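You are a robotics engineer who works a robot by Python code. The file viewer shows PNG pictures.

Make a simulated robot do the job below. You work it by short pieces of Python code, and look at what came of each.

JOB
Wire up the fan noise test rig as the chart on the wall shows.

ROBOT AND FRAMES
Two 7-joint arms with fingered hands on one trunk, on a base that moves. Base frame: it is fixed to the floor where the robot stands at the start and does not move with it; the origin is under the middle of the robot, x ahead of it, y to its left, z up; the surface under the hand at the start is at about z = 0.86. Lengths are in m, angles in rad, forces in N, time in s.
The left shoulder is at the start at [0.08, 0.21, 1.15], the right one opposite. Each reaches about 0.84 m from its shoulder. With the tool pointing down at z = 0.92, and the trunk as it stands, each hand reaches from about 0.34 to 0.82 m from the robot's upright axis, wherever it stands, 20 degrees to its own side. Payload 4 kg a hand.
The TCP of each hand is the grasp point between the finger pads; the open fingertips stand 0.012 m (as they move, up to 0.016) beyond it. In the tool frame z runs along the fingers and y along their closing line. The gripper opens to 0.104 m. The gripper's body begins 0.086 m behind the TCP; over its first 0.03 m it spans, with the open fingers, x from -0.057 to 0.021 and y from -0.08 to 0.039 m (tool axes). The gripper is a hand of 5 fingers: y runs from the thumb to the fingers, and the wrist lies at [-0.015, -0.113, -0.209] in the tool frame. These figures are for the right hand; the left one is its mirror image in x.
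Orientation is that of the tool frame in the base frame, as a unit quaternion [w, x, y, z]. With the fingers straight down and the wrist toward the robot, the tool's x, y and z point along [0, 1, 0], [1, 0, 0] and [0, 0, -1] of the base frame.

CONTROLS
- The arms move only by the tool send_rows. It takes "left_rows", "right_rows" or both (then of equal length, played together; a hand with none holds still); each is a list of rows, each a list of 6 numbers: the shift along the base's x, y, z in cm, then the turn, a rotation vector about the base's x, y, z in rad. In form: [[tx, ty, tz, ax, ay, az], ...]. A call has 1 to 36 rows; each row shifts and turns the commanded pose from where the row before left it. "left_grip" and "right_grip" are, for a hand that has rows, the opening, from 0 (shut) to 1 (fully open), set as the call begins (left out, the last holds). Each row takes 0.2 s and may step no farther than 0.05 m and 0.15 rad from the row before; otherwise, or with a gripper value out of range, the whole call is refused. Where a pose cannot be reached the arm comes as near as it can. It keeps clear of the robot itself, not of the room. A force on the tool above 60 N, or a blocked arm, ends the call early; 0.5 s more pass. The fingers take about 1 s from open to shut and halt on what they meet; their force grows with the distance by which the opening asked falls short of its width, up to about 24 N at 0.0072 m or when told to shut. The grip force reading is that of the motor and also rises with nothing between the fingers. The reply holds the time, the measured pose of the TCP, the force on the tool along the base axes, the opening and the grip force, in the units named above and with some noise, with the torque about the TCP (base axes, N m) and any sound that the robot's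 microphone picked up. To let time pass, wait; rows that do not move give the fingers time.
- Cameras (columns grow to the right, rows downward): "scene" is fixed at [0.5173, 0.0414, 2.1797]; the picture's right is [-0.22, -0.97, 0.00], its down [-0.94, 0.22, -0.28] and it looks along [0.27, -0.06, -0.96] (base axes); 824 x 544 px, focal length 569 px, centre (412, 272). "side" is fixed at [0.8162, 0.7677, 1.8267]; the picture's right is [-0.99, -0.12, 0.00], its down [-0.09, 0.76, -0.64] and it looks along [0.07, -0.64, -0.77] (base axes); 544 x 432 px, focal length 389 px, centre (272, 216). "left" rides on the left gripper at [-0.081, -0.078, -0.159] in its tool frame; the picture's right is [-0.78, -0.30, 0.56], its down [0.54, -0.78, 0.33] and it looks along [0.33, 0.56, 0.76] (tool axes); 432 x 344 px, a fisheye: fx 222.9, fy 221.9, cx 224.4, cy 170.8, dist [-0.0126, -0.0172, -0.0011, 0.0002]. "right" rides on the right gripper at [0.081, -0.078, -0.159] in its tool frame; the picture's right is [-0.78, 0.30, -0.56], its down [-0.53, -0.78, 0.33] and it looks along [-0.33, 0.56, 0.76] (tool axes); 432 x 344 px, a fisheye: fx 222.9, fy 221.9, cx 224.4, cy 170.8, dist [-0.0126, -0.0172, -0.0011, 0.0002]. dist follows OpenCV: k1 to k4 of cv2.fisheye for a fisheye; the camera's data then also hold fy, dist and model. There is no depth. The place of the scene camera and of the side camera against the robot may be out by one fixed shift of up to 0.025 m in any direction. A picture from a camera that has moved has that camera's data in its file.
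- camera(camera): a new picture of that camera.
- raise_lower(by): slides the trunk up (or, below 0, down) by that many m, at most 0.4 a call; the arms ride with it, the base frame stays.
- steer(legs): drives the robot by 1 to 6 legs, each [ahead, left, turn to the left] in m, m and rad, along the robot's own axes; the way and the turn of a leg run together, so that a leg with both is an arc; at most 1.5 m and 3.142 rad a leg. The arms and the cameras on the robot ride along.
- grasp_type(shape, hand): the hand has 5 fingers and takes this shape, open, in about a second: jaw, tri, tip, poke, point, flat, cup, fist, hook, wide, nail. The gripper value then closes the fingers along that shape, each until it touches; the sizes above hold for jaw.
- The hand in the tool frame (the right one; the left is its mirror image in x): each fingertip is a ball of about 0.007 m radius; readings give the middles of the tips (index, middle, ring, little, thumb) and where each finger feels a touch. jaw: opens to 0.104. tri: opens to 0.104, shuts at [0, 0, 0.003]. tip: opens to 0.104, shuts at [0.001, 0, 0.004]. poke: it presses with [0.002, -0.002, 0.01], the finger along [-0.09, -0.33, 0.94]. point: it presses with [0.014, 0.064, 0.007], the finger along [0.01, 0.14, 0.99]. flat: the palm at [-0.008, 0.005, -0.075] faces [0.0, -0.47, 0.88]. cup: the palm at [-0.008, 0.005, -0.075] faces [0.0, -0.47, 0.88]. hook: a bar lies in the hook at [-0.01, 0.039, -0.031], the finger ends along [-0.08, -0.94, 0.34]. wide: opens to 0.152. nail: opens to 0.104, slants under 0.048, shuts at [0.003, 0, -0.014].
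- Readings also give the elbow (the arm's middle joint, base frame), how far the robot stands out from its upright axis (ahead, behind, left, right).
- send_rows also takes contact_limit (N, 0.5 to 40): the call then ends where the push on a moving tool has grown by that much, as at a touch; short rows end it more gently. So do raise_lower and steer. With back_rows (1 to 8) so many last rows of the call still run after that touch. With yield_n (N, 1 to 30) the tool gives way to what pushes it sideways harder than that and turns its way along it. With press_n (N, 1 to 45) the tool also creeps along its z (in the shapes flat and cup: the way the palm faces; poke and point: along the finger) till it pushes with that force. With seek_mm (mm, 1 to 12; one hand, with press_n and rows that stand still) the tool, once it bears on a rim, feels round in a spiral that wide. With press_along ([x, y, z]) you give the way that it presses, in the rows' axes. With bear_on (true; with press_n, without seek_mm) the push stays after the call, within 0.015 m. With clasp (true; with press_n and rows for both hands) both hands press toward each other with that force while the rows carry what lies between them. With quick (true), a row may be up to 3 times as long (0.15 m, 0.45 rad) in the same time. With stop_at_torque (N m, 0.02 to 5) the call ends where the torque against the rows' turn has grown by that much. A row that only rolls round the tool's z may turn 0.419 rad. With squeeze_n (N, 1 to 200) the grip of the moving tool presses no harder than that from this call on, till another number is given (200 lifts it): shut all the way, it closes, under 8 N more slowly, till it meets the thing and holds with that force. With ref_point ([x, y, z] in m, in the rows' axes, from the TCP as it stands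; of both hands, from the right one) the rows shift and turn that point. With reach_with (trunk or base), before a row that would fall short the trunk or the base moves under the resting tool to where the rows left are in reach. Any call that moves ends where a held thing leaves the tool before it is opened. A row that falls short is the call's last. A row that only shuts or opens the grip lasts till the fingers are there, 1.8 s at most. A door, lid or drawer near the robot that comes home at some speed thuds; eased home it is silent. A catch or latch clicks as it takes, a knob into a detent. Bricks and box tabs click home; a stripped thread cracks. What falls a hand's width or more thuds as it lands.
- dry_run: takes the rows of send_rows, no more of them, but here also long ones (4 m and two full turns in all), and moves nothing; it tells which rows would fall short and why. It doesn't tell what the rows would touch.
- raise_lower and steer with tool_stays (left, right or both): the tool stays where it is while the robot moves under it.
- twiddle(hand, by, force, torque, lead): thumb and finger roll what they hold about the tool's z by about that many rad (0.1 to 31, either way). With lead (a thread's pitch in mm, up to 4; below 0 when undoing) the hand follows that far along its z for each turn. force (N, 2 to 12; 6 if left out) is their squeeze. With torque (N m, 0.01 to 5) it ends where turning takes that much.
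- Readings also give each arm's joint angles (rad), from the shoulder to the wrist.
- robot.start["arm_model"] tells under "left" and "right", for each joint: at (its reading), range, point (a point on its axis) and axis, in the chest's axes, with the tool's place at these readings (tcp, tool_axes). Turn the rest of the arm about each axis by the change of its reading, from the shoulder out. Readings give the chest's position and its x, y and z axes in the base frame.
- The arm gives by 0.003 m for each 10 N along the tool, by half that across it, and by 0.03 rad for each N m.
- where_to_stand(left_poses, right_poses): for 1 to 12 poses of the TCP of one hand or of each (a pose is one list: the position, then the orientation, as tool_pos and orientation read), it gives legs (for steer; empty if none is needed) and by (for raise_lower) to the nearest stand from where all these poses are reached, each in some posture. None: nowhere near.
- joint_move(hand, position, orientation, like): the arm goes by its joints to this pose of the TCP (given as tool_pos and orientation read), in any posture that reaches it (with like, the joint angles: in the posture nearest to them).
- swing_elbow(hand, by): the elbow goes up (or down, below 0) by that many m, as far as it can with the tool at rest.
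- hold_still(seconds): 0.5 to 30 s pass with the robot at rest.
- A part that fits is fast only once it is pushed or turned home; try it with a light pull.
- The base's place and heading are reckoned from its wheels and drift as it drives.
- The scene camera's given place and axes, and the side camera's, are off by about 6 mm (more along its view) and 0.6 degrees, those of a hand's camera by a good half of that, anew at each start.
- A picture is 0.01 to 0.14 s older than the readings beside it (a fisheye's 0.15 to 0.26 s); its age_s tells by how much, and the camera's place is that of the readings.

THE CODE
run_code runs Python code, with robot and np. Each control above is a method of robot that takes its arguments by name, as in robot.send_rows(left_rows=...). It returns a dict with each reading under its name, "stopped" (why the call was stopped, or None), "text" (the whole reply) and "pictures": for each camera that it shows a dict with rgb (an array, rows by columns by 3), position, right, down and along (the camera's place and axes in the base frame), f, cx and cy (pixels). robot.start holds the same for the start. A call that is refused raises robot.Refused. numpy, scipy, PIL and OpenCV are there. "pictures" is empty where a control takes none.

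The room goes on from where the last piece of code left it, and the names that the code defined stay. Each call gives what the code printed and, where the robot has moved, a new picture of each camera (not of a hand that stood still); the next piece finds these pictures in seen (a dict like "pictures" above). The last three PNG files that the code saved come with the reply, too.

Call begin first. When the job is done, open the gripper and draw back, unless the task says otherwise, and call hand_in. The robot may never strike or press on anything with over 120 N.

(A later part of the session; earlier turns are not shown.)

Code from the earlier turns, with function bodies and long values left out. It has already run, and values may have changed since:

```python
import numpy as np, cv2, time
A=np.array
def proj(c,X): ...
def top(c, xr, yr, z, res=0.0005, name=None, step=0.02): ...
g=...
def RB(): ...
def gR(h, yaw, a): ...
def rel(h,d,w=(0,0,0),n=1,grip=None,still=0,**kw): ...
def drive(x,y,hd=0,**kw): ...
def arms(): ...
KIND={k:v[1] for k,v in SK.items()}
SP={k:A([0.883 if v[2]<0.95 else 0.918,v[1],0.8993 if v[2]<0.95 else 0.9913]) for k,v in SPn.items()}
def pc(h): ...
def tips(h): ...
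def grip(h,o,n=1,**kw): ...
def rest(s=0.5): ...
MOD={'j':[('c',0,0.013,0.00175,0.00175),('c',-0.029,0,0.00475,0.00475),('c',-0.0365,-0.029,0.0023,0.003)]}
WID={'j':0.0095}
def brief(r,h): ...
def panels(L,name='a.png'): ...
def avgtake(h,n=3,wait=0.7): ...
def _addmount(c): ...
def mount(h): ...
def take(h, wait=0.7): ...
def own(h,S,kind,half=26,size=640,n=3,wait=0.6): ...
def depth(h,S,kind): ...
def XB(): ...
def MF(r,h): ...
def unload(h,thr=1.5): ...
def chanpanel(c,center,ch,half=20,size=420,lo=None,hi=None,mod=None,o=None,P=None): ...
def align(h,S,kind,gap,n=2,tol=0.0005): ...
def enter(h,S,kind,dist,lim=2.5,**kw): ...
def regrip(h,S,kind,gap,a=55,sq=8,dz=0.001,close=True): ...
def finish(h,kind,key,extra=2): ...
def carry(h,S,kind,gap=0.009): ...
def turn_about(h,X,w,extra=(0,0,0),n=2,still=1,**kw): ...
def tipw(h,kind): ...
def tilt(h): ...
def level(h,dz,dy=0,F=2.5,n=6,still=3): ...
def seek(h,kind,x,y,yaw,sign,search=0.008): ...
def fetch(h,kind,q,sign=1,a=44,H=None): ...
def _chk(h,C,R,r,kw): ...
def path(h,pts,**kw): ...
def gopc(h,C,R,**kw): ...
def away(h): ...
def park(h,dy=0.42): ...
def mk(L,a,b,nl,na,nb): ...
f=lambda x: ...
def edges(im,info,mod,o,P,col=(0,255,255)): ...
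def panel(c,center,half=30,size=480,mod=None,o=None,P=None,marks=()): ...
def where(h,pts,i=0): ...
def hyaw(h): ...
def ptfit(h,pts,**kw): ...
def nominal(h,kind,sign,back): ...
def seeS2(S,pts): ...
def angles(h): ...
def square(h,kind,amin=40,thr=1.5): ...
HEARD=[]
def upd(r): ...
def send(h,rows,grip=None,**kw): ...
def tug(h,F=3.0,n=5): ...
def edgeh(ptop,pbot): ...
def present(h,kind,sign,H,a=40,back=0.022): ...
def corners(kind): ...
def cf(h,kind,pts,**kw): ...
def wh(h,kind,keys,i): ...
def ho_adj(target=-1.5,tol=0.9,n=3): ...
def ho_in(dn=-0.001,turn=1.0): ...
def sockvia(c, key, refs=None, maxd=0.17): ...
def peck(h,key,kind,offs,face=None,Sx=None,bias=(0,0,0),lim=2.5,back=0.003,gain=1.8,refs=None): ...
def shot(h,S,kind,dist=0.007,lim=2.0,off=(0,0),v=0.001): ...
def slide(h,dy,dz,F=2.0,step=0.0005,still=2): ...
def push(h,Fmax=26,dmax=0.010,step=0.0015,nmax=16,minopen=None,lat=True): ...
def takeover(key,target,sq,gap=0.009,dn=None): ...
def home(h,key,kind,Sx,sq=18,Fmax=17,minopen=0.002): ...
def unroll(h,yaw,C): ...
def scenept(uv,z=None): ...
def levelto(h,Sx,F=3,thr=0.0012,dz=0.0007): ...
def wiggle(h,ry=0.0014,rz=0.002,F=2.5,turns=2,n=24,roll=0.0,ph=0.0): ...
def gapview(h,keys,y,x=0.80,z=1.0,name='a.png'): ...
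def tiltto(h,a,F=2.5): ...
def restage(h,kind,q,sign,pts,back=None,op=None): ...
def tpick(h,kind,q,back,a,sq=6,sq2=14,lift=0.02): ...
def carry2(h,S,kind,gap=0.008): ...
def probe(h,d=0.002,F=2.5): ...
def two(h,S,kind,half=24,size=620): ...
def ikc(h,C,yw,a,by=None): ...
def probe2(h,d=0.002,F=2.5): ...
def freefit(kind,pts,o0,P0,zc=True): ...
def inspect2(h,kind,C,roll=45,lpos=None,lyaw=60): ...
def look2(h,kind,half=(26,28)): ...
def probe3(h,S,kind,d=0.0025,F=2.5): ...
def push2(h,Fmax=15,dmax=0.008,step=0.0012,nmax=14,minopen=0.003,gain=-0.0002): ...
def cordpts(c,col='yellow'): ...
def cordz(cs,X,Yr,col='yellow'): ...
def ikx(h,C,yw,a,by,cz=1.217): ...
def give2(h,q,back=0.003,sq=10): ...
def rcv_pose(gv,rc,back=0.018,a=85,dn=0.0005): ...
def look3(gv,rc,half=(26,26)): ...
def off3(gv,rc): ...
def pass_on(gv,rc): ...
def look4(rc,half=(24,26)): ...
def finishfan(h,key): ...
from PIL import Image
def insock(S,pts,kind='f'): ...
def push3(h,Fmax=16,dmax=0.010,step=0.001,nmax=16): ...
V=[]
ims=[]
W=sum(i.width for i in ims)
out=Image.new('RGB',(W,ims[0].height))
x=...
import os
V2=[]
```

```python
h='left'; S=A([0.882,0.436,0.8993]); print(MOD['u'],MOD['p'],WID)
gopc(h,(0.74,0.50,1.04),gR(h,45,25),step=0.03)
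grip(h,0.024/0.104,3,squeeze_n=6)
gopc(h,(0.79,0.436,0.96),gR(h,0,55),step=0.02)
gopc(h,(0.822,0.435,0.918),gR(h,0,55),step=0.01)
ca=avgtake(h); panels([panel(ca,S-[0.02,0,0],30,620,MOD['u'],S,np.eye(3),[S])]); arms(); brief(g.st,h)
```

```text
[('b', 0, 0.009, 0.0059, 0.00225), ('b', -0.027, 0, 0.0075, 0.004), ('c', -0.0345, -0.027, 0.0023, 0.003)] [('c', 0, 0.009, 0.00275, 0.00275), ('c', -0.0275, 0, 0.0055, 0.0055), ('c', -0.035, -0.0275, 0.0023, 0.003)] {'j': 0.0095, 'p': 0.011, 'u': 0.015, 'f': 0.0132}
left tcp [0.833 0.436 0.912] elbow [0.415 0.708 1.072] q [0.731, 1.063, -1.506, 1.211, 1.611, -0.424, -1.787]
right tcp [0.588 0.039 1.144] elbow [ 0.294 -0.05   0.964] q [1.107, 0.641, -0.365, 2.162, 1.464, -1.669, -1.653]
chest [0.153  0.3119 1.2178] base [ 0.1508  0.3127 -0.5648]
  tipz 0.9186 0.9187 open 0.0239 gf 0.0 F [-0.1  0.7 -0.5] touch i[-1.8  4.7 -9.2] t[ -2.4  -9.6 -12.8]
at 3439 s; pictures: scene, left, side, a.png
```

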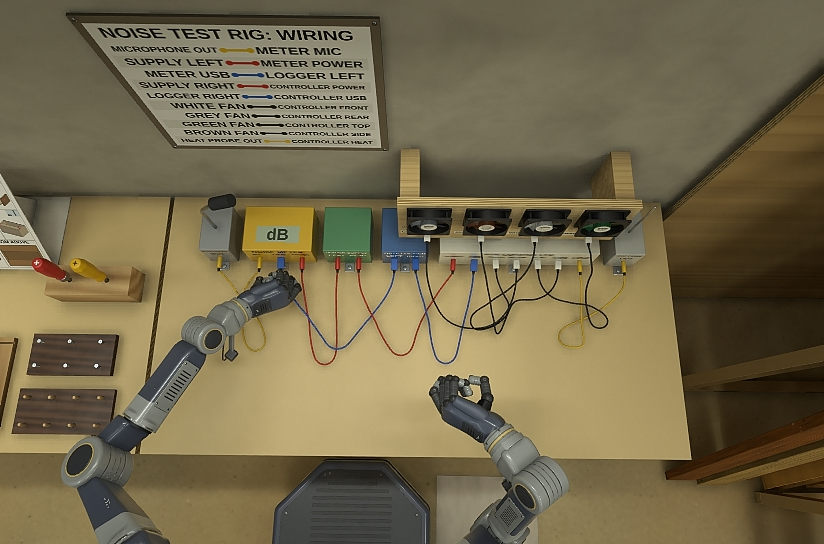

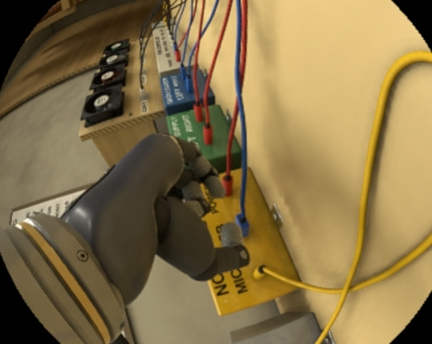

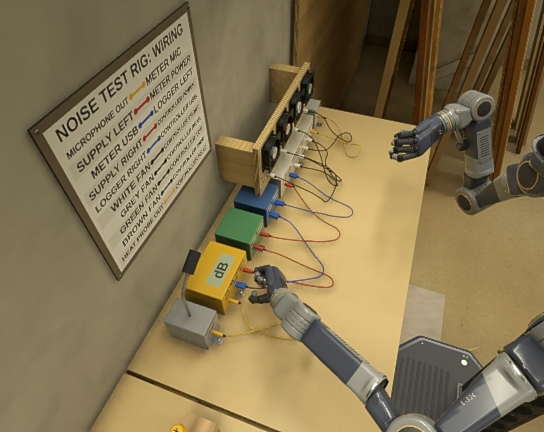

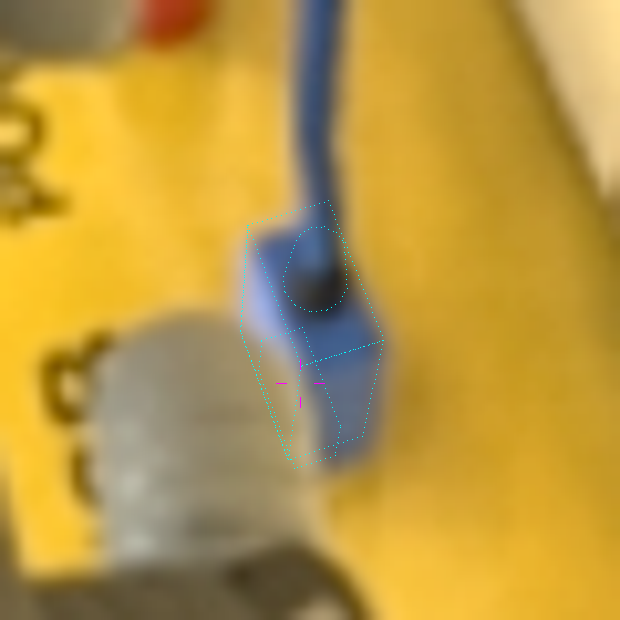

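```python
for k in ('left_touch','right_touch'):
    if k in g.st: g.st[k]=None
C=S+A([-0.041,-0.0005,0.0012])
r=rel(h,(C+[-0.006,0,0.004])-pc(h),n=6,still=1,contact_limit=2.5); print(r['stopped'])
r=rel(h,C-pc(h),n=4,still=2,contact_limit=2.0); print(r['stopped'],((pc(h)-S)*1e3).round(1))
r=grip(h,0.012/0.104,4,squeeze_n=6); brief(r,h); print(((tips(h)-S)*1e3).round(1).tolist())
ca=avgtake(h); panels([panel(ca,S-[0.025,0,0],30,620,MOD['u'],S,np.eye(3),[S])])
```

```text
None
None [-41.6  -0.5   0.6]
  tipz 0.8974 0.8993 open 0.0116 gf 0.0 F [ 0.1 -0.1 -0.1] touch -
[[-41.6, -13.4, -1.9], [-42.2, 13.9, -0.0]]
at 3444 s; pictures: scene, left, side, a.png
```

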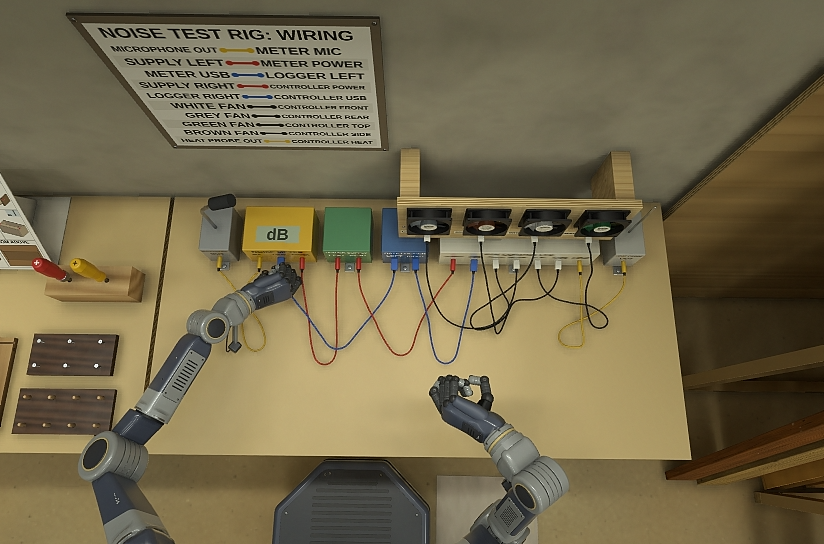

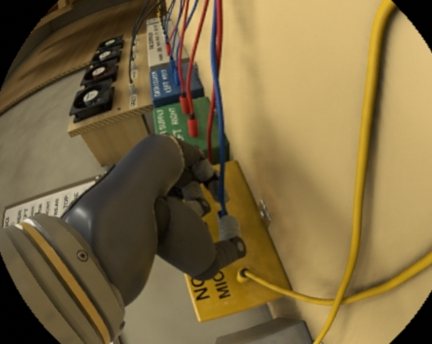

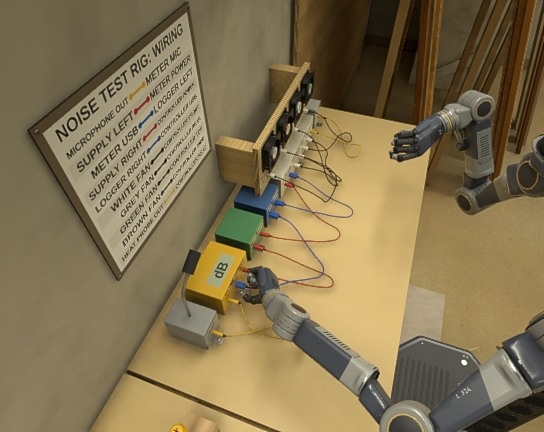

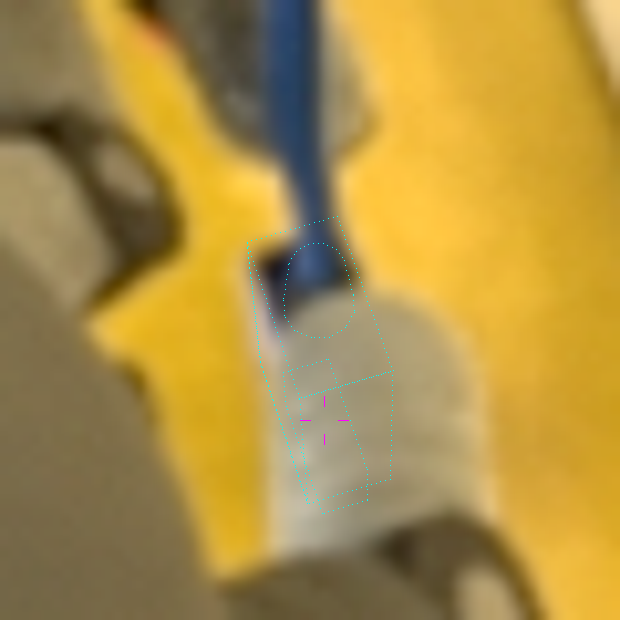

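```python
r=rel(h,[0.003,0,0.001],n=3,still=2,contact_limit=2)
r=grip(h,0,5,squeeze_n=7); brief(r,h); print(((tips(h)-S)*1e3).round(1).tolist())
ok=push3(h,Fmax=13,dmax=0.008); print(ok); brief(g.st,h); print(((tips(h)-S)*1e3).round(1).tolist())
unload(h); brief(g.st,h); print(((tips(h)-S)*1e3).round(1).tolist())
ca=avgtake(h); panels([panel(ca,S-[0.025,0,0],30,620,MOD['u'],S,np.eye(3),[S])])
```

```text
tipz 0.9000 0.9017 open 0.0007 gf 4.6 F [-0.5  0.4 -0.6] touch i[ 0.5  0.6 -7.8] t[ 1.2 -5.7 -7.3]
[[-38.2, -7.0, 0.7], [-39.0, 10.6, 2.4]]
push mm:N 0.3:3(-0.5,-0.1|0.8,2.6) 0.5:5(-0.2,0.1|0.7,2.5) 0.9:7(0.3,0.2|0.8,1.6) 3.5:6(0.9,-0.0|0.9,1.8) 3.7:7(1.0,-0.4|0.8,1.7) 3.9:9(1.7,-0.1|0.6,2.9) 2.9:10(1.4,-0.1|-0.3,1.6) 3.5:11(0.8,0.1|-0.4,0.8) 5.2:12(1.4,-0.0|-0.4,0.8) 5.4:14(2.6,-0.1|-0.5,0.7) | lat [ 0.2 -2.1] open 0.0032
False
  tipz 0.8988 0.9000 open 0.0032 gf 7.0 F [-15.1   2.6  -0.2] touch i[ -1.3  -0.3 -10.3] t[ -0.3  -7.7 -12.3]
[[-33.2, -5.2, -0.5], [-34.2, 10.6, 0.7]]
  tipz 0.8976 0.9002 open 0.0011 gf 6.7 F [ 0.2 -1.   0.1] touch i[ -0.9   1.5 -10.3] t[ -1.9  -4.9 -12.9]
[[-35.9, -4.5, -1.7], [-37.1, 12.9, 0.9]]
at 3460 s; pictures: scene, left, side, a.png
```

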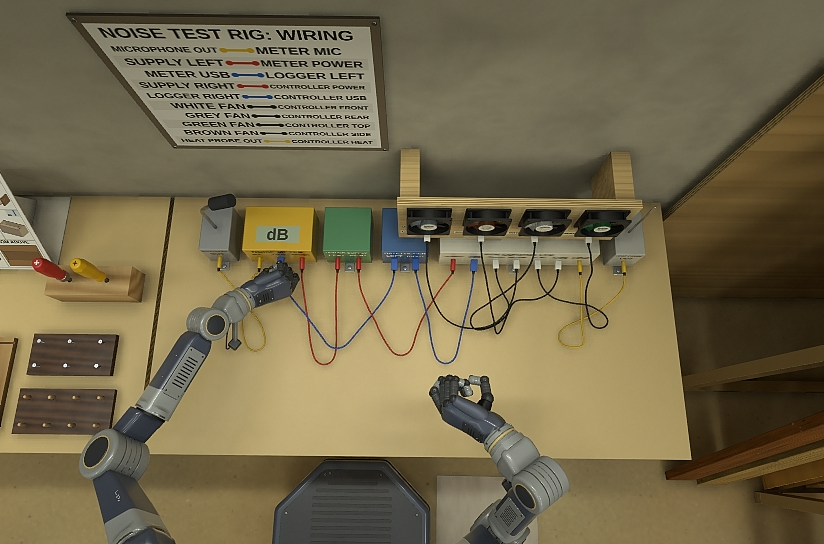

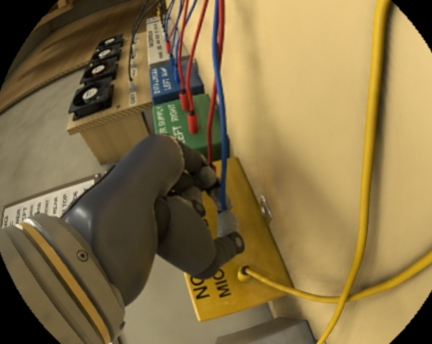

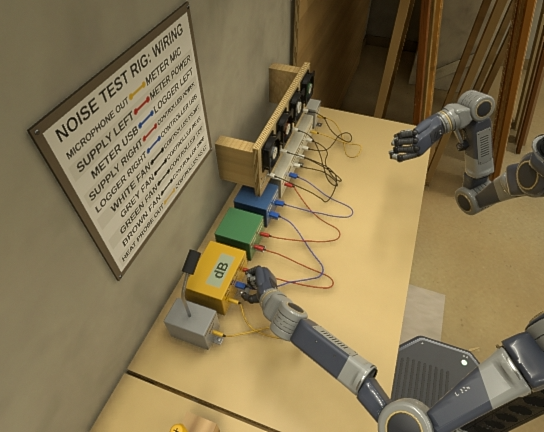

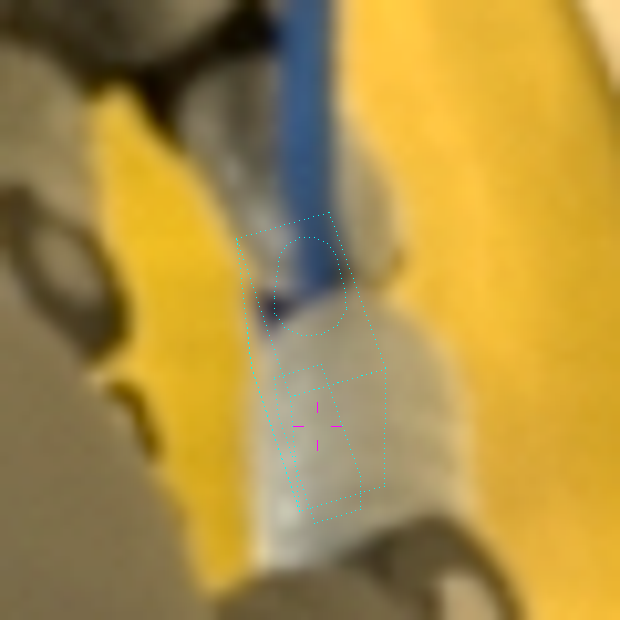

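```python
grip(h,0.024/0.104,4)
r=rel(h,[-0.012,0,0.025],n=8,still=1,contact_limit=2.5); print(r['stopped'])
r=rel(h,[-0.01,0,0.015],n=3,still=1,contact_limit=2.5); print(r['stopped'])
S=A([0.882,0.388,0.8993])
gopc(h,(0.82,0.387,0.94),gR(h,0,55),step=0.012)
gopc(h,(0.824,0.387,0.918),gR(h,0,55),step=0.008)
ca=avgtake(h); panels([panel(ca,S-[0.02,0,0],30,620,MOD['p'],S,np.eye(3),[S])]); brief(g.st,h)
```

```text
None
None
  tipz 0.9189 0.9195 open 0.0238 gf 0.1 F [-0.   0.9 -0.4] touch i[ -0.5   0.9 -10.2] t[ -1.6  -3.9 -13. ]
at 3468 s; pictures: scene, left, side, a.png
```

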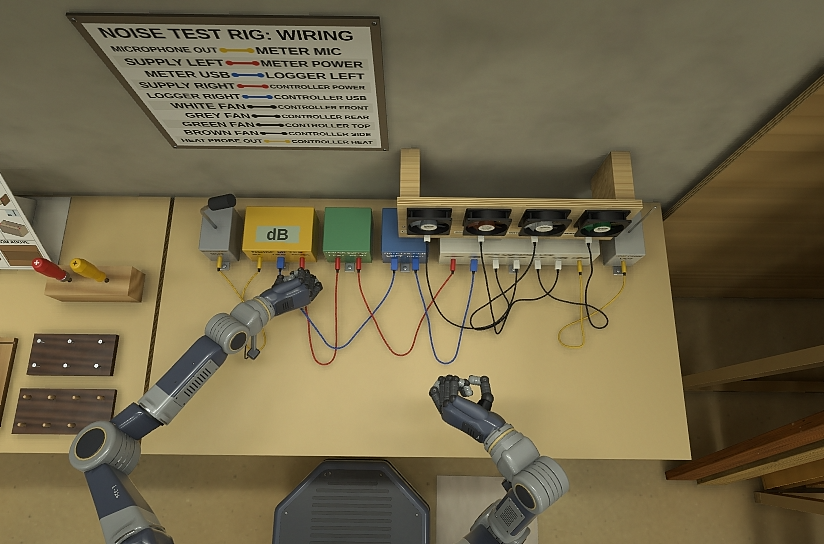

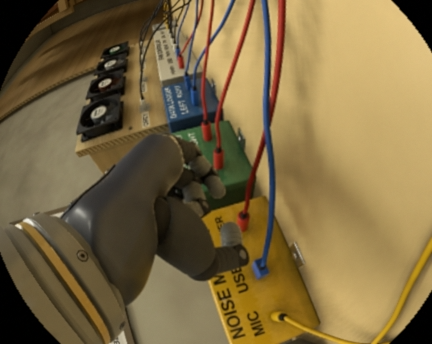

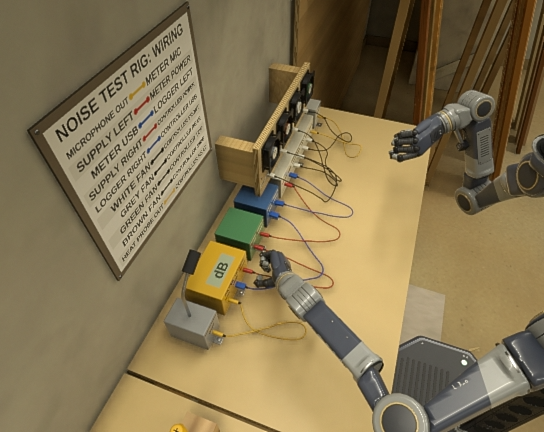

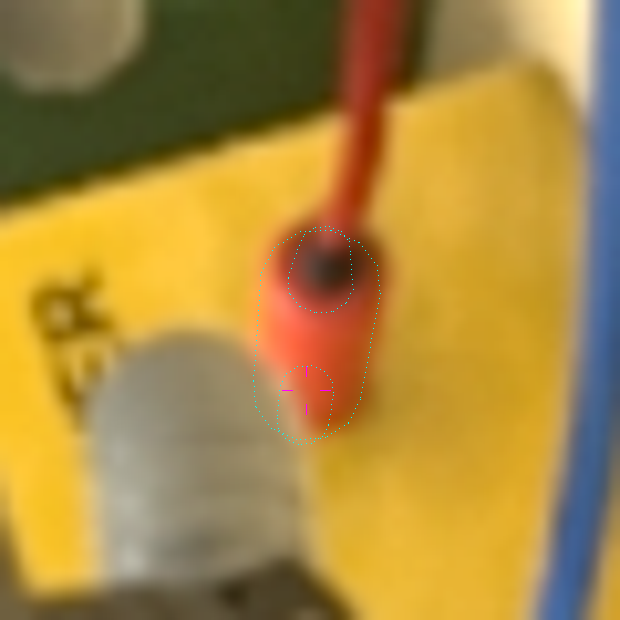

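```python
g.st['left_touch']=None
S=A([0.882,0.387,0.899]); C=S+A([-0.0395,0.0003,0.0015])
r=rel(h,(C+[-0.006,0,0.004])-pc(h),n=6,still=1,contact_limit=2.5); print(r['stopped'])
r=rel(h,C-pc(h),n=4,still=2,contact_limit=2.0); print(r['stopped'],((pc(h)-S)*1e3).round(1))
r=grip(h,0.012/0.104,4,squeeze_n=6); brief(r,h); T=(tips(h)-S)*1e3; print(T.round(1).tolist())
if abs(T[:,2].mean()-0.7)>1: rel(h,[0,0,(0.7-T[:,2].mean())/1e3],n=1,still=2)
r=grip(h,0,5,squeeze_n=7); brief(r,h); print(((tips(h)-S)*1e3).round(1).tolist())
ok=push3(h,Fmax=12,dmax=0.008); print(ok); brief(g.st,h); print(((tips(h)-S)*1e3).round(1).tolist())
unload(h); brief(g.st,h); print(((tips(h)-S)*1e3).round(1).tolist())
grip(h,0.024/0.104,4)
r=rel(h,[-0.012,0,0.025],n=8,still=1,contact_limit=2.5); print(r['stopped'])
ca=avgtake(h); panels([panel(ca,S-[0.02,0,0],30,620,MOD['p'],S,np.eye(3),[S])])
```

```text
None
None [-39.1  -0.6   0.7]
  tipz 0.8983 0.9003 open 0.0112 gf 0.1 F [-0.2 -0.1  0.4] touch -
[[-38.7, -13.9, -0.7], [-38.3, 13.8, 1.3]]
  tipz 0.8974 0.9006 open 0.0012 gf 6.3 F [ 0.2 -0.3 -0.3] touch i[-0.7  1.5 -8.2] t[ 0.8 -4.4 -8.1]
[[-39.2, -6.0, -1.6], [-39.2, 9.8, 1.6]]
push mm:N 0.3:3(-0.0,-0.1|-1.6,1.6) 0.5:5(-0.2,0.1|-1.8,1.4) -0.1:6(0.1,0.0|-2.4,0.8) 0.2:7(0.0,-0.0|-2.3,0.9) 2.2:7(0.0,0.2|-2.6,1.4) 2.4:8(0.5,0.2|-1.7,0.5) 2.8:9(0.7,0.1|-1.8,0.4) 4.6:11(0.9,0.0|-2.4,-0.7) 5.1:12(0.6,-0.2|-2.7,-0.6) 5.6:12(0.8,-0.1|-2.1,-0.0) | lat [-1.  -1.6] open 0.0029
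False
  tipz 0.8969 0.8990 open 0.0029 gf 7.1 F [-12.1   1.   -0.1] touch i[ -0.7  -0.2 -12.7] t[ -1.3  -4.3 -13.3]
[[-34.3, -7.0, -2.1], [-35.5, 7.8, -0.0]]
  tipz 0.8985 0.9006 open 0.0005 gf 3.0 F [-0.2 -0.1  0.1] touch i[ -2.5  -0.3 -13.2] t[ -1.1  -4.4 -13.5]
[[-35.6, -5.8, -0.5], [-38.2, 9.4, 1.6]]
None
at 3492 s; pictures: scene, left, side, a.png
```

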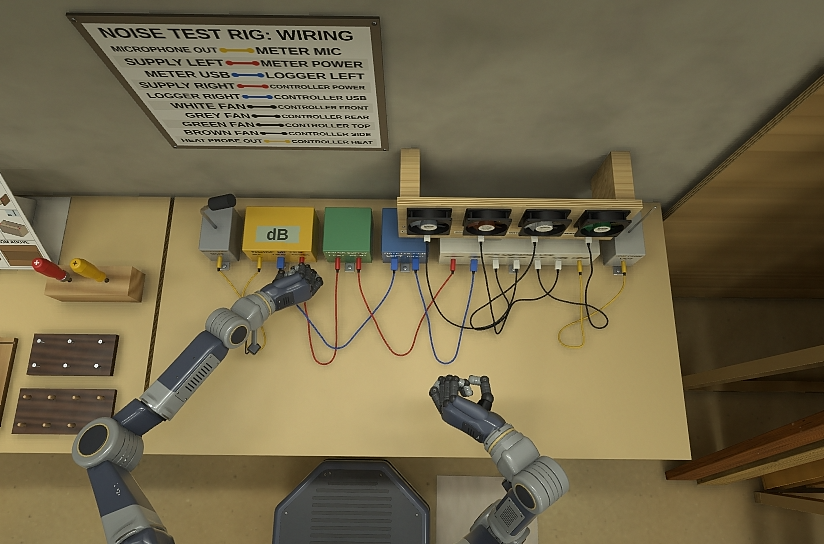

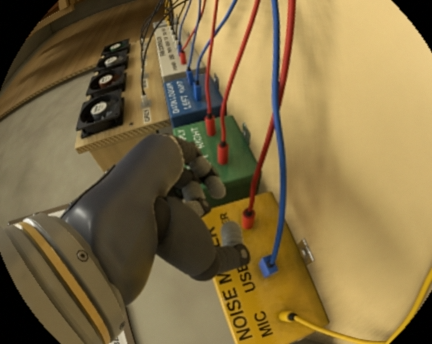

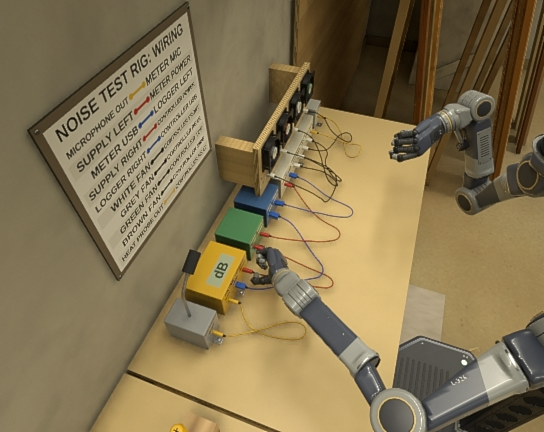

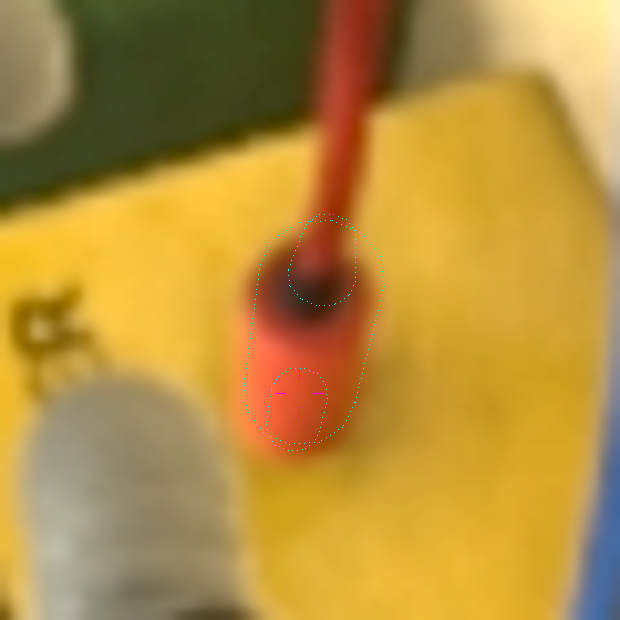

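```python
r=rel(h,[-0.04,0,0.06],n=8,still=1,contact_limit=3); print(r['stopped'])
gopc(h,(0.75,0.42,1.04),gR(h,30,35),step=0.025)
gopc(h,(0.77,0.50,1.02),gR(h,88,0),step=0.03); cc=avgtake(h)
top(cc,(0.79,0.93),(0.27,0.53),0.903,res=0.00022,name='a.png')
gopc(h,(0.60,0.55,1.14),gR(h,70,10),step=0.03)
grip('left',1,5,squeeze_n=200); grip('right',1,5,squeeze_n=200)
drive(0.0,0.22,0); rest(3); arms(); print(HEARD[-6:])
```

```text
None
base [ 0.0007  0.2227 -0.7367] None
left tcp [0.457 0.461 1.125] elbow [0.222 0.685 1.15 ] q [1.037, 1.372, -0.918, 2.028, 1.183, -1.737, 0.354]
right tcp [ 0.435 -0.053  1.146] elbow [ 0.143 -0.14   0.965] q [1.11, 0.639, -0.363, 2.169, 1.468, -1.672, -1.648]
chest [0.0041 0.2204 1.2203] base [ 0.0002  0.2225 -0.7367]
[(2440.5, 'heard: snap'), (2711.0, 'heard: snap'), (2883.6, 'heard: snap'), (3010.3, 'heard: snap'), (3193.8, 'heard: snap'), (3362.8, 'heard: snap')]
at 3512 s; pictures: scene, right, left, side, a.png
```

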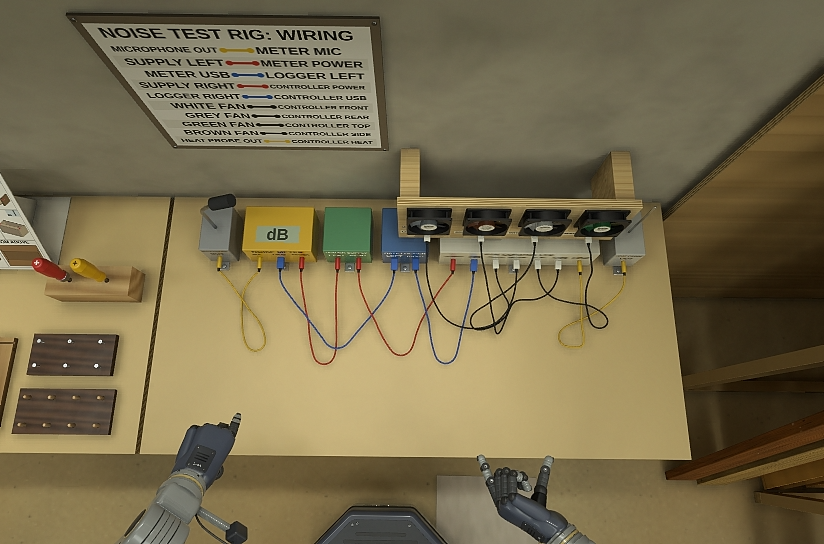

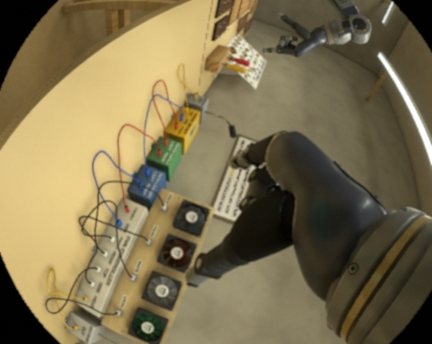

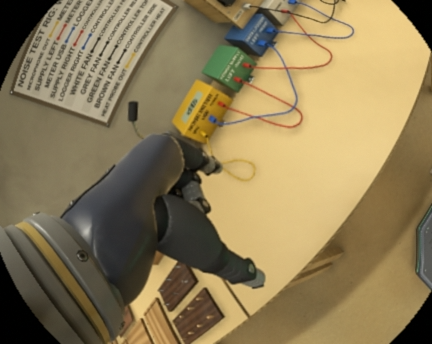

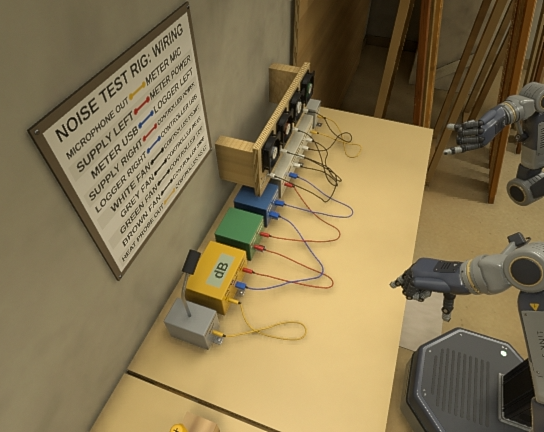

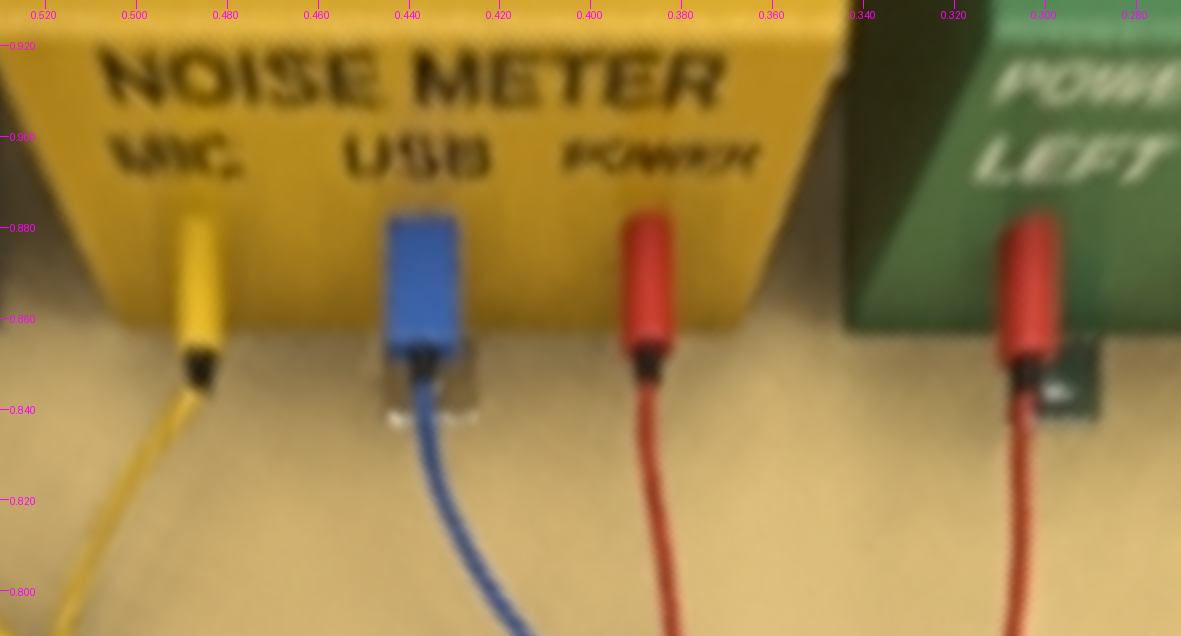

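```python
import cv2
from scipy.ndimage import map_coordinates, gaussian_filter1d
print(MOD['j'])
def samp(c,X,Y,z):
    Pts=np.stack([X.ravel(),Y.ravel(),np.full(X.size,z)],1); uv=A([proj(c,p) for p in Pts])
    im=c['rgb'].astype(float); return np.stack([map_coordinates(im[...,k],[uv[:,1],uv[:,0]],order=3,mode='nearest') for k in range(3)],-1).reshape(X.shape+(3,))
def measure(c,key,dy):
    y=SP[key][1]+dy; xs=np.arange(0.835,0.872,0.0005); ys=y+np.arange(-0.007,0.0071,0.0005)
    X,Y=np.meshgrid(xs,ys,indexing='ij'); I=samp(c,X,Y,0.8993); Vv=I.max(2)
    k=KIND[key]; L=-MOD[k][1][1]
    m=(xs>0.883-L-0.012)&(xs<0.883-L+0.002); j=np.argmin(gaussian_filter1d(Vv[m].min(0),2)); yc=ys[j]
    pr=Vv[:,max(0,j-2):j+3].mean(1); i0=np.where(m)[0][np.argmin(pr[m])]
    hi=pr[(xs>0.883-L+0.004)&(xs<0.883-L+0.012)].mean(); th=(hi+pr[i0])/2
    i=i0
    while i<len(xs)-1 and pr[i]<th: i+=1
    xe=xs[i-1]+0.0005*(th-pr[i-1])/(pr[i]-pr[i-1]+1e-9)
    xs2=np.arange(0.873,0.893,0.0005); X,Y=np.meshgrid(xs2,yc+np.arange(-0.012,0.0121,0.002),indexing='ij'); T=np.median(samp(c,X,Y,0.947).mean(2),1)
    gr=np.gradient(gaussian_filter1d(T,1)); i=np.argmax(gr); w=np.clip(gr-0.5*gr[i],0,None)*(abs(xs2-xs2[i])<0.003); xt=(w*xs2).sum()/w.sum()
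    return (xt-xe-L)*1e3,(xe+L-0.883)*1e3,(xt-0.883)*1e3
for nm,cc_,dy,keys in (('V2[0]',V2[0],-0.016,['sL','sR','lL','lR']),('V2[1]',V2[1],-0.017,['mUSB','mPOW','sL','sR']),('V2[2]',V2[2],-0.017,['mic','mMIC','mUSB','mPOW']),('after',cc,-0.017,['mMIC','mUSB','mPOW','sL']),
                       ('V3',V[3],-0.009,['lL','lR','cPOW','cUSB']),('V0',V[0],-0.009,['cPOW','cUSB','cFRONT']),('V1',V[1],-0.008,['cFRONT','cTOP','cSIDE']),('V2',V[2],-0.008,['cTOP','cSIDE','cHEAT','heat'])):
    print(nm,{k:tuple(round(float(v),1) for v in measure(cc_,k,dy)) for k in keys})
```

```text
[('c', 0, 0.013, 0.00175, 0.00175), ('c', -0.029, 0, 0.00475, 0.00475), ('c', -0.0365, -0.029, 0.0023, 0.003)]
V2[0] {'sL': (-9.6, 1.0, -8.6), 'sR': (-11.7, 2.5, -9.3), 'lL': (-9.0, -0.3, -9.3), 'lR': (-0.2, 1.7, 1.5)}
V2[1] {'mUSB': (-1.5, -1.2, -2.8), 'mPOW': (-1.7, -1.8, -3.5), 'sL': (0.3, -2.4, -2.0), 'sR': (-1.3, -1.4, -2.7)}
V2[2] {'mic': (-6.4, 3.4, -3.0), 'mMIC': (-3.2, 2.8, -0.4), 'mUSB': (-1.5, 0.9, -0.5), 'mPOW': (-1.1, 0.5, -0.6)}
after {'mMIC': (-3.1, 1.7, -1.4), 'mUSB': (-2.0, 0.8, -1.3), 'mPOW': (-3.5, 1.7, -1.8), 'sL': (0.5, -1.0, -0.5)}
V3 {'lL': (-7.6, -1.8, -9.4), 'lR': (0.0, 0.2, 0.2), 'cPOW': (-0.8, -0.1, -0.9), 'cUSB': (0.9, -2.1, -1.2)}
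V0 {'cPOW': (-0.4, -0.7, -1.2), 'cUSB': (1.3, -2.5, -1.3), 'cFRONT': (-1.6, -1.1, -2.7)}
V1 {'cFRONT': (-2.1, -2.3, -4.4), 'cTOP': (-1.8, -2.1, -4.0), 'cSIDE': (-0.5, -2.6, -3.1)}
V2 {'cTOP': (-1.6, -0.7, -2.3), 'cSIDE': (0.4, -1.2, -0.9), 'cHEAT': (-2.3, 1.3, -1.0), 'heat': (-4.7, 1.2, -3.5)}
at 3512 s; pictures: none, as the robot has not moved
```

```python
def plugy(c,key,dy):
    y=SP[key][1]+dy; xs=np.arange(0.835,0.872,0.0005); ys=y+np.arange(-0.016,0.0161,0.0005)
    X,Y=np.meshgrid(xs,ys,indexing='ij'); I=samp(c,X,Y,0.8993); k=KIND[key]; L=-MOD[k][1][1]
    m=(xs>0.883-L+0.004); J=I[m].mean(0)
    s=(J[:,0]-J[:,1]) if k=='p' else (J[:,2]-J[:,0])
    w=np.clip(s-(s.max()+np.median(np.r_[s[:6],s[-6:]]))/2,0,None); return float((w*ys).sum()/w.sum())
grip('left',0.024/0.104,4,squeeze_n=6); grip('right',0.024/0.104,4)
gopc('right',(0.44,-0.12,1.15),gR('right',0,65))
drive(0.15,0.13,0); h='left'
gopc(h,(0.70,0.32,1.08),gR(h,85,0),step=0.03); gopc(h,(0.77,0.30,1.02),gR(h,88,0),step=0.03); B0=avgtake(h)
YS={k:plugy(B0,k,-0.012) for k in ('sL','sR','lL','lR')}; print(YS,{k:round(YS[k]-SP[k][1],4) for k in YS})
print({k:round(float(measure(B0,k,YS[k]-SP[k][1])[1]),1) for k in YS})
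top(B0,(0.79,0.93),(0.08,0.34),0.903,res=0.00022,name='a.png'); arms()
```

```text
low elbow [ 0.1456 -0.1628  0.9819]
base [0.1468 0.1309 0.2946] None
{'sL': 0.30048250388241204, 'sR': 0.25035975092409307, 'lL': 0.16499203374408913, 'lR': 0.11323546181095373} {'sL': np.float64(-0.0186), 'sR': np.float64(-0.0188), 'lL': np.float64(-0.0188), 'lR': np.float64(-0.0204)}
{'sL': -0.3, 'sR': 1.0, 'lL': -1.7, 'lR': 0.1}
left tcp [0.769 0.302 1.006] elbow [0.456 0.507 1.111] q [0.555, 1.243, -1.171, 1.375, 0.768, -1.356, 0.634]
right tcp [ 0.604 -0.2    1.148] elbow [ 0.303 -0.25   0.983] q [1.14, 0.735, -0.305, 1.88, 1.538, -1.716, -1.854]
chest [0.1386 0.1404 1.2196] base [0.1468 0.1309 0.2946]
at 3526 s; pictures: scene, right, left, side, a.png
```

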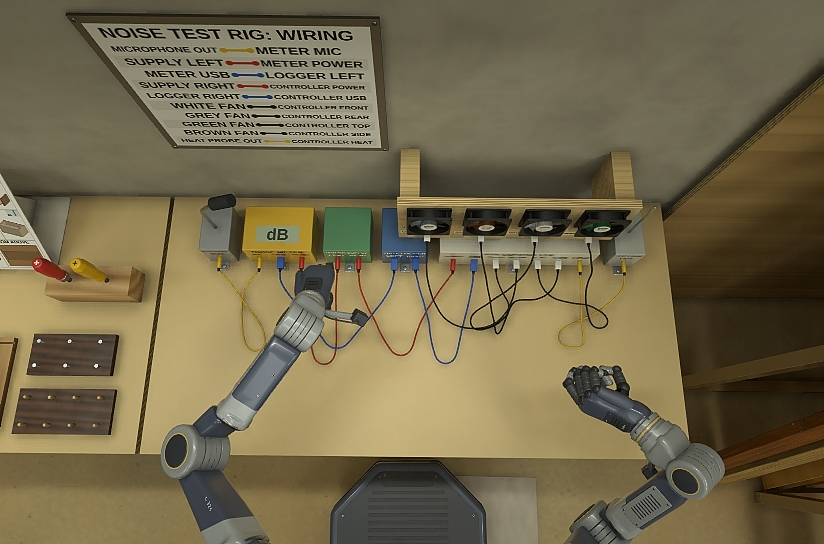

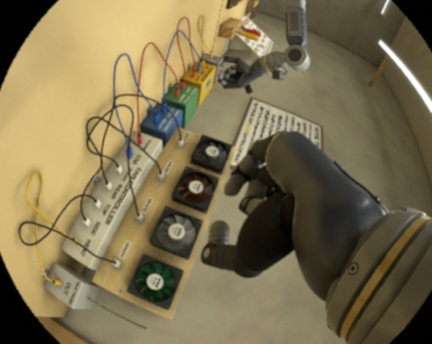

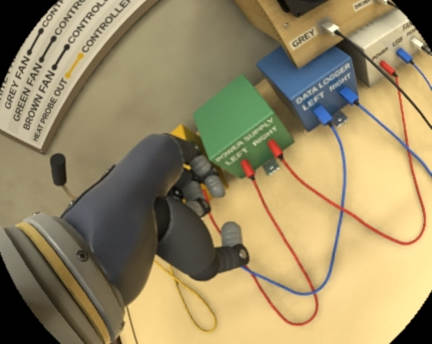

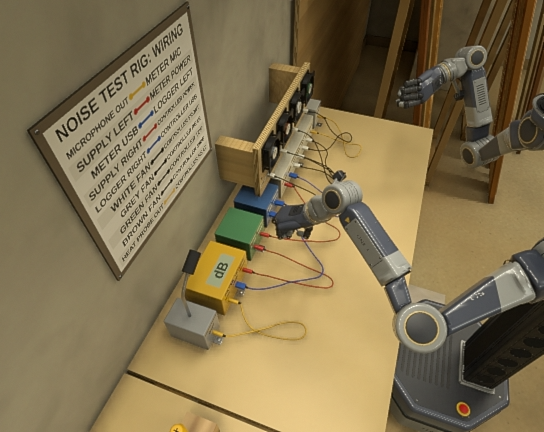

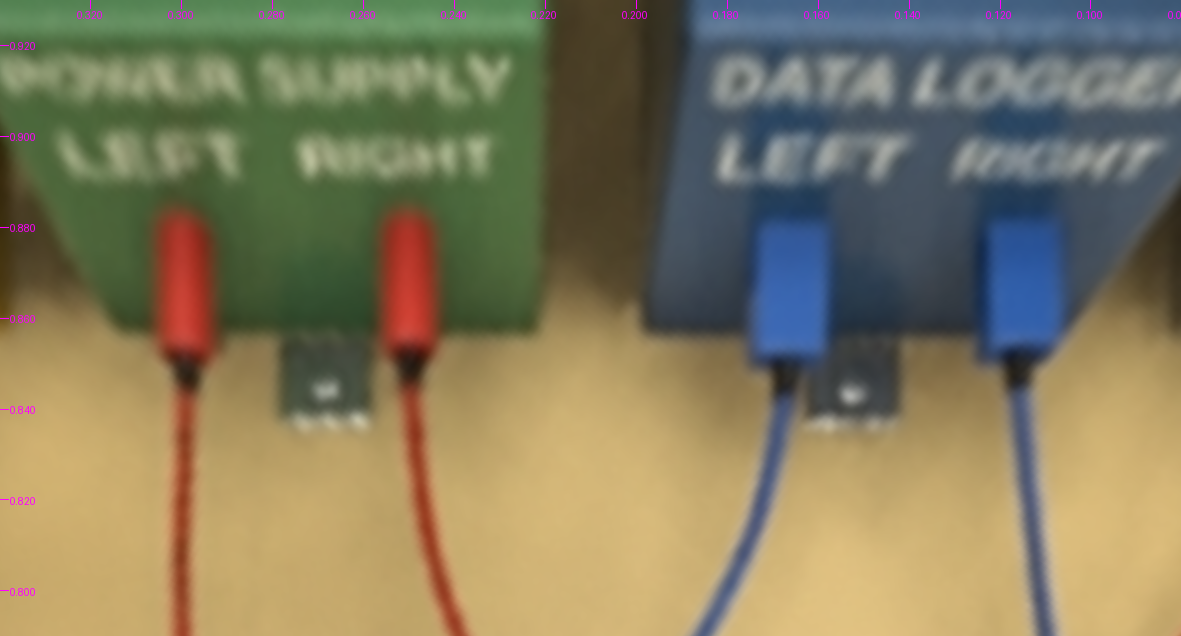

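```python
def repush(h,key,y):
    global S
    k=KIND[key]; L=-MOD[k][1][1]; S=A([0.8825,y+0.0005,0.8993]); C=S+A([-(L+0.012),0.0003,0.0015]); R=gR(h,0,55); g.st[h+'_touch']=None
    gopc(h,(0.80,y,0.97),R,step=0.02); gopc(h,C+[-0.018,0,0.02],R,step=0.01)
    r=rel(h,(C+[-0.006,0,0.004])-pc(h),n=6,still=1,contact_limit=2.5)
    if not r['stopped']: r=rel(h,C-pc(h),n=4,still=2,contact_limit=2.0)
    if r['stopped']: print('STOP',r['stopped']); return
    r=grip(h,0.012/0.104,4,squeeze_n=6); T=(tips(h)-S)*1e3
    if abs(T[:,2].mean()-0.7)>1: rel(h,[0,0,(0.7-T[:,2].mean())/1e3],n=1,still=2)
    r=grip(h,0,5,squeeze_n=7); brief(r,h); print(((tips(h)-S)*1e3).round(1).tolist())
    ok=push3(h,Fmax=12,dmax=0.008); print(key,'snap',ok,((tips(h)-S)*1e3).round(1).tolist())
    unload(h); grip(h,0.024/0.104,4)
    r=rel(h,[-0.012,0,0.025],n=8,still=1,contact_limit=2.5); r2=rel(h,[-0.03,0,0.045],n=6,still=1,contact_limit=2.5); print(r['stopped'],r2['stopped'])
gopc(h,(0.75,0.27,1.04),gR(h,40,25),step=0.03)
repush(h,'lL',YS['lL'])
```

```text
tipz 0.8987 0.9008 open 0.0015 gf 6.7 F [-1.2 -0.8  1.3] touch i[-0.4  2.  -8.6] t[ 0.5 -5.  -9.2]
[[-40.4, -6.2, -0.6], [-40.1, 10.6, 1.5]]
push mm:N 0.1:5(-1.1,-0.1|-0.4,1.6) 0.5:5(-0.9,0.8|-0.6,1.5) -0.3:8(-1.0,0.5|-1.1,0.9) 2.6:8(-0.5,0.5|-0.7,1.3) 3.2:10(-0.4,0.8|0.2,1.4) 1.9:12(-1.0,1.0|-1.0,0.1) 2.1:13(-0.9,1.3|-1.5,-0.4) | lat [ 0.1 -1.9] open 0.0028
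lL snap False [[-38.2, -6.0, -1.4], [-37.8, 11.8, -0.3]]
None None
at 3554 s; pictures: scene, left, side
```

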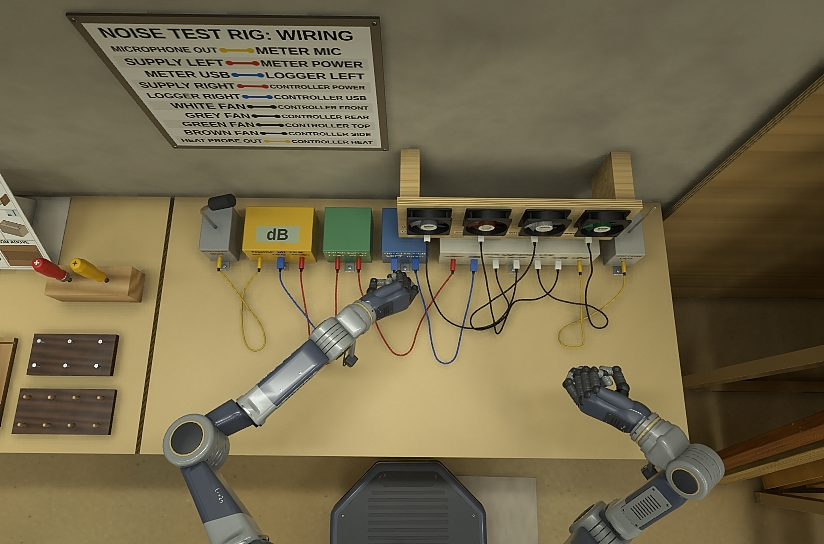

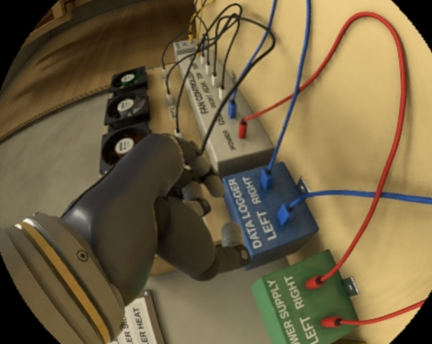

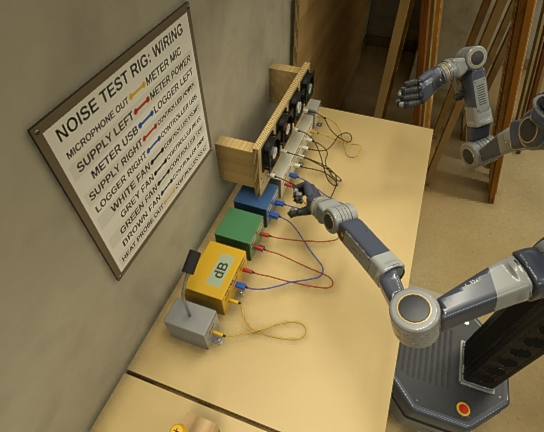

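```python
repush(h,'sL',YS['sL'])
gopc(h,(0.75,0.30,1.04),gR(h,40,25),step=0.03); gopc(h,(0.70,0.32,1.08),gR(h,85,0),step=0.03); gopc(h,(0.77,0.30,1.02),gR(h,88,0),step=0.03); B1=avgtake(h)
print({k:round(float(measure(B1,k,YS[k]-SP[k][1])[1]),1) for k in YS})
top(B1,(0.79,0.93),(0.08,0.34),0.903,res=0.00022,name='a.png')
```

```text
tipz 0.8981 0.8999 open 0.0004 gf 7.3 F [-1.1 -1.4 -0.3] touch i[-0.3  1.6 -7.2] t[-0.4 -5.2 -8.4]
[[-40.8, -6.6, -1.2], [-40.8, 11.1, 0.6]]
push mm:N 0.1:4(-0.8,0.2|-1.3,0.5) 0.4:6(0.2,0.1|-0.4,0.8) 1.4:7(0.1,0.9|-0.5,0.7) 1.5:8(-0.4,1.5|-0.6,0.6) 2.5:10(-0.2,1.9|-0.1,1.9) 5.3:8(-0.7,1.3|-0.4,2.0) 5.6:10(-0.7,0.9|0.5,2.1) 5.8:11(-0.6,2.0|0.4,2.3) 4.5:13(-0.2,2.5|0.7,2.6) | lat [-2.3  1.1] open 0.0029
sL snap False [[-36.8, -7.3, 0.7], [-37.9, 9.8, 2.6]]
None None
{'sL': -1.0, 'sR': 1.3, 'lL': -1.9, 'lR': -0.0}
at 3588 s; pictures: scene, left, side, a.png
```

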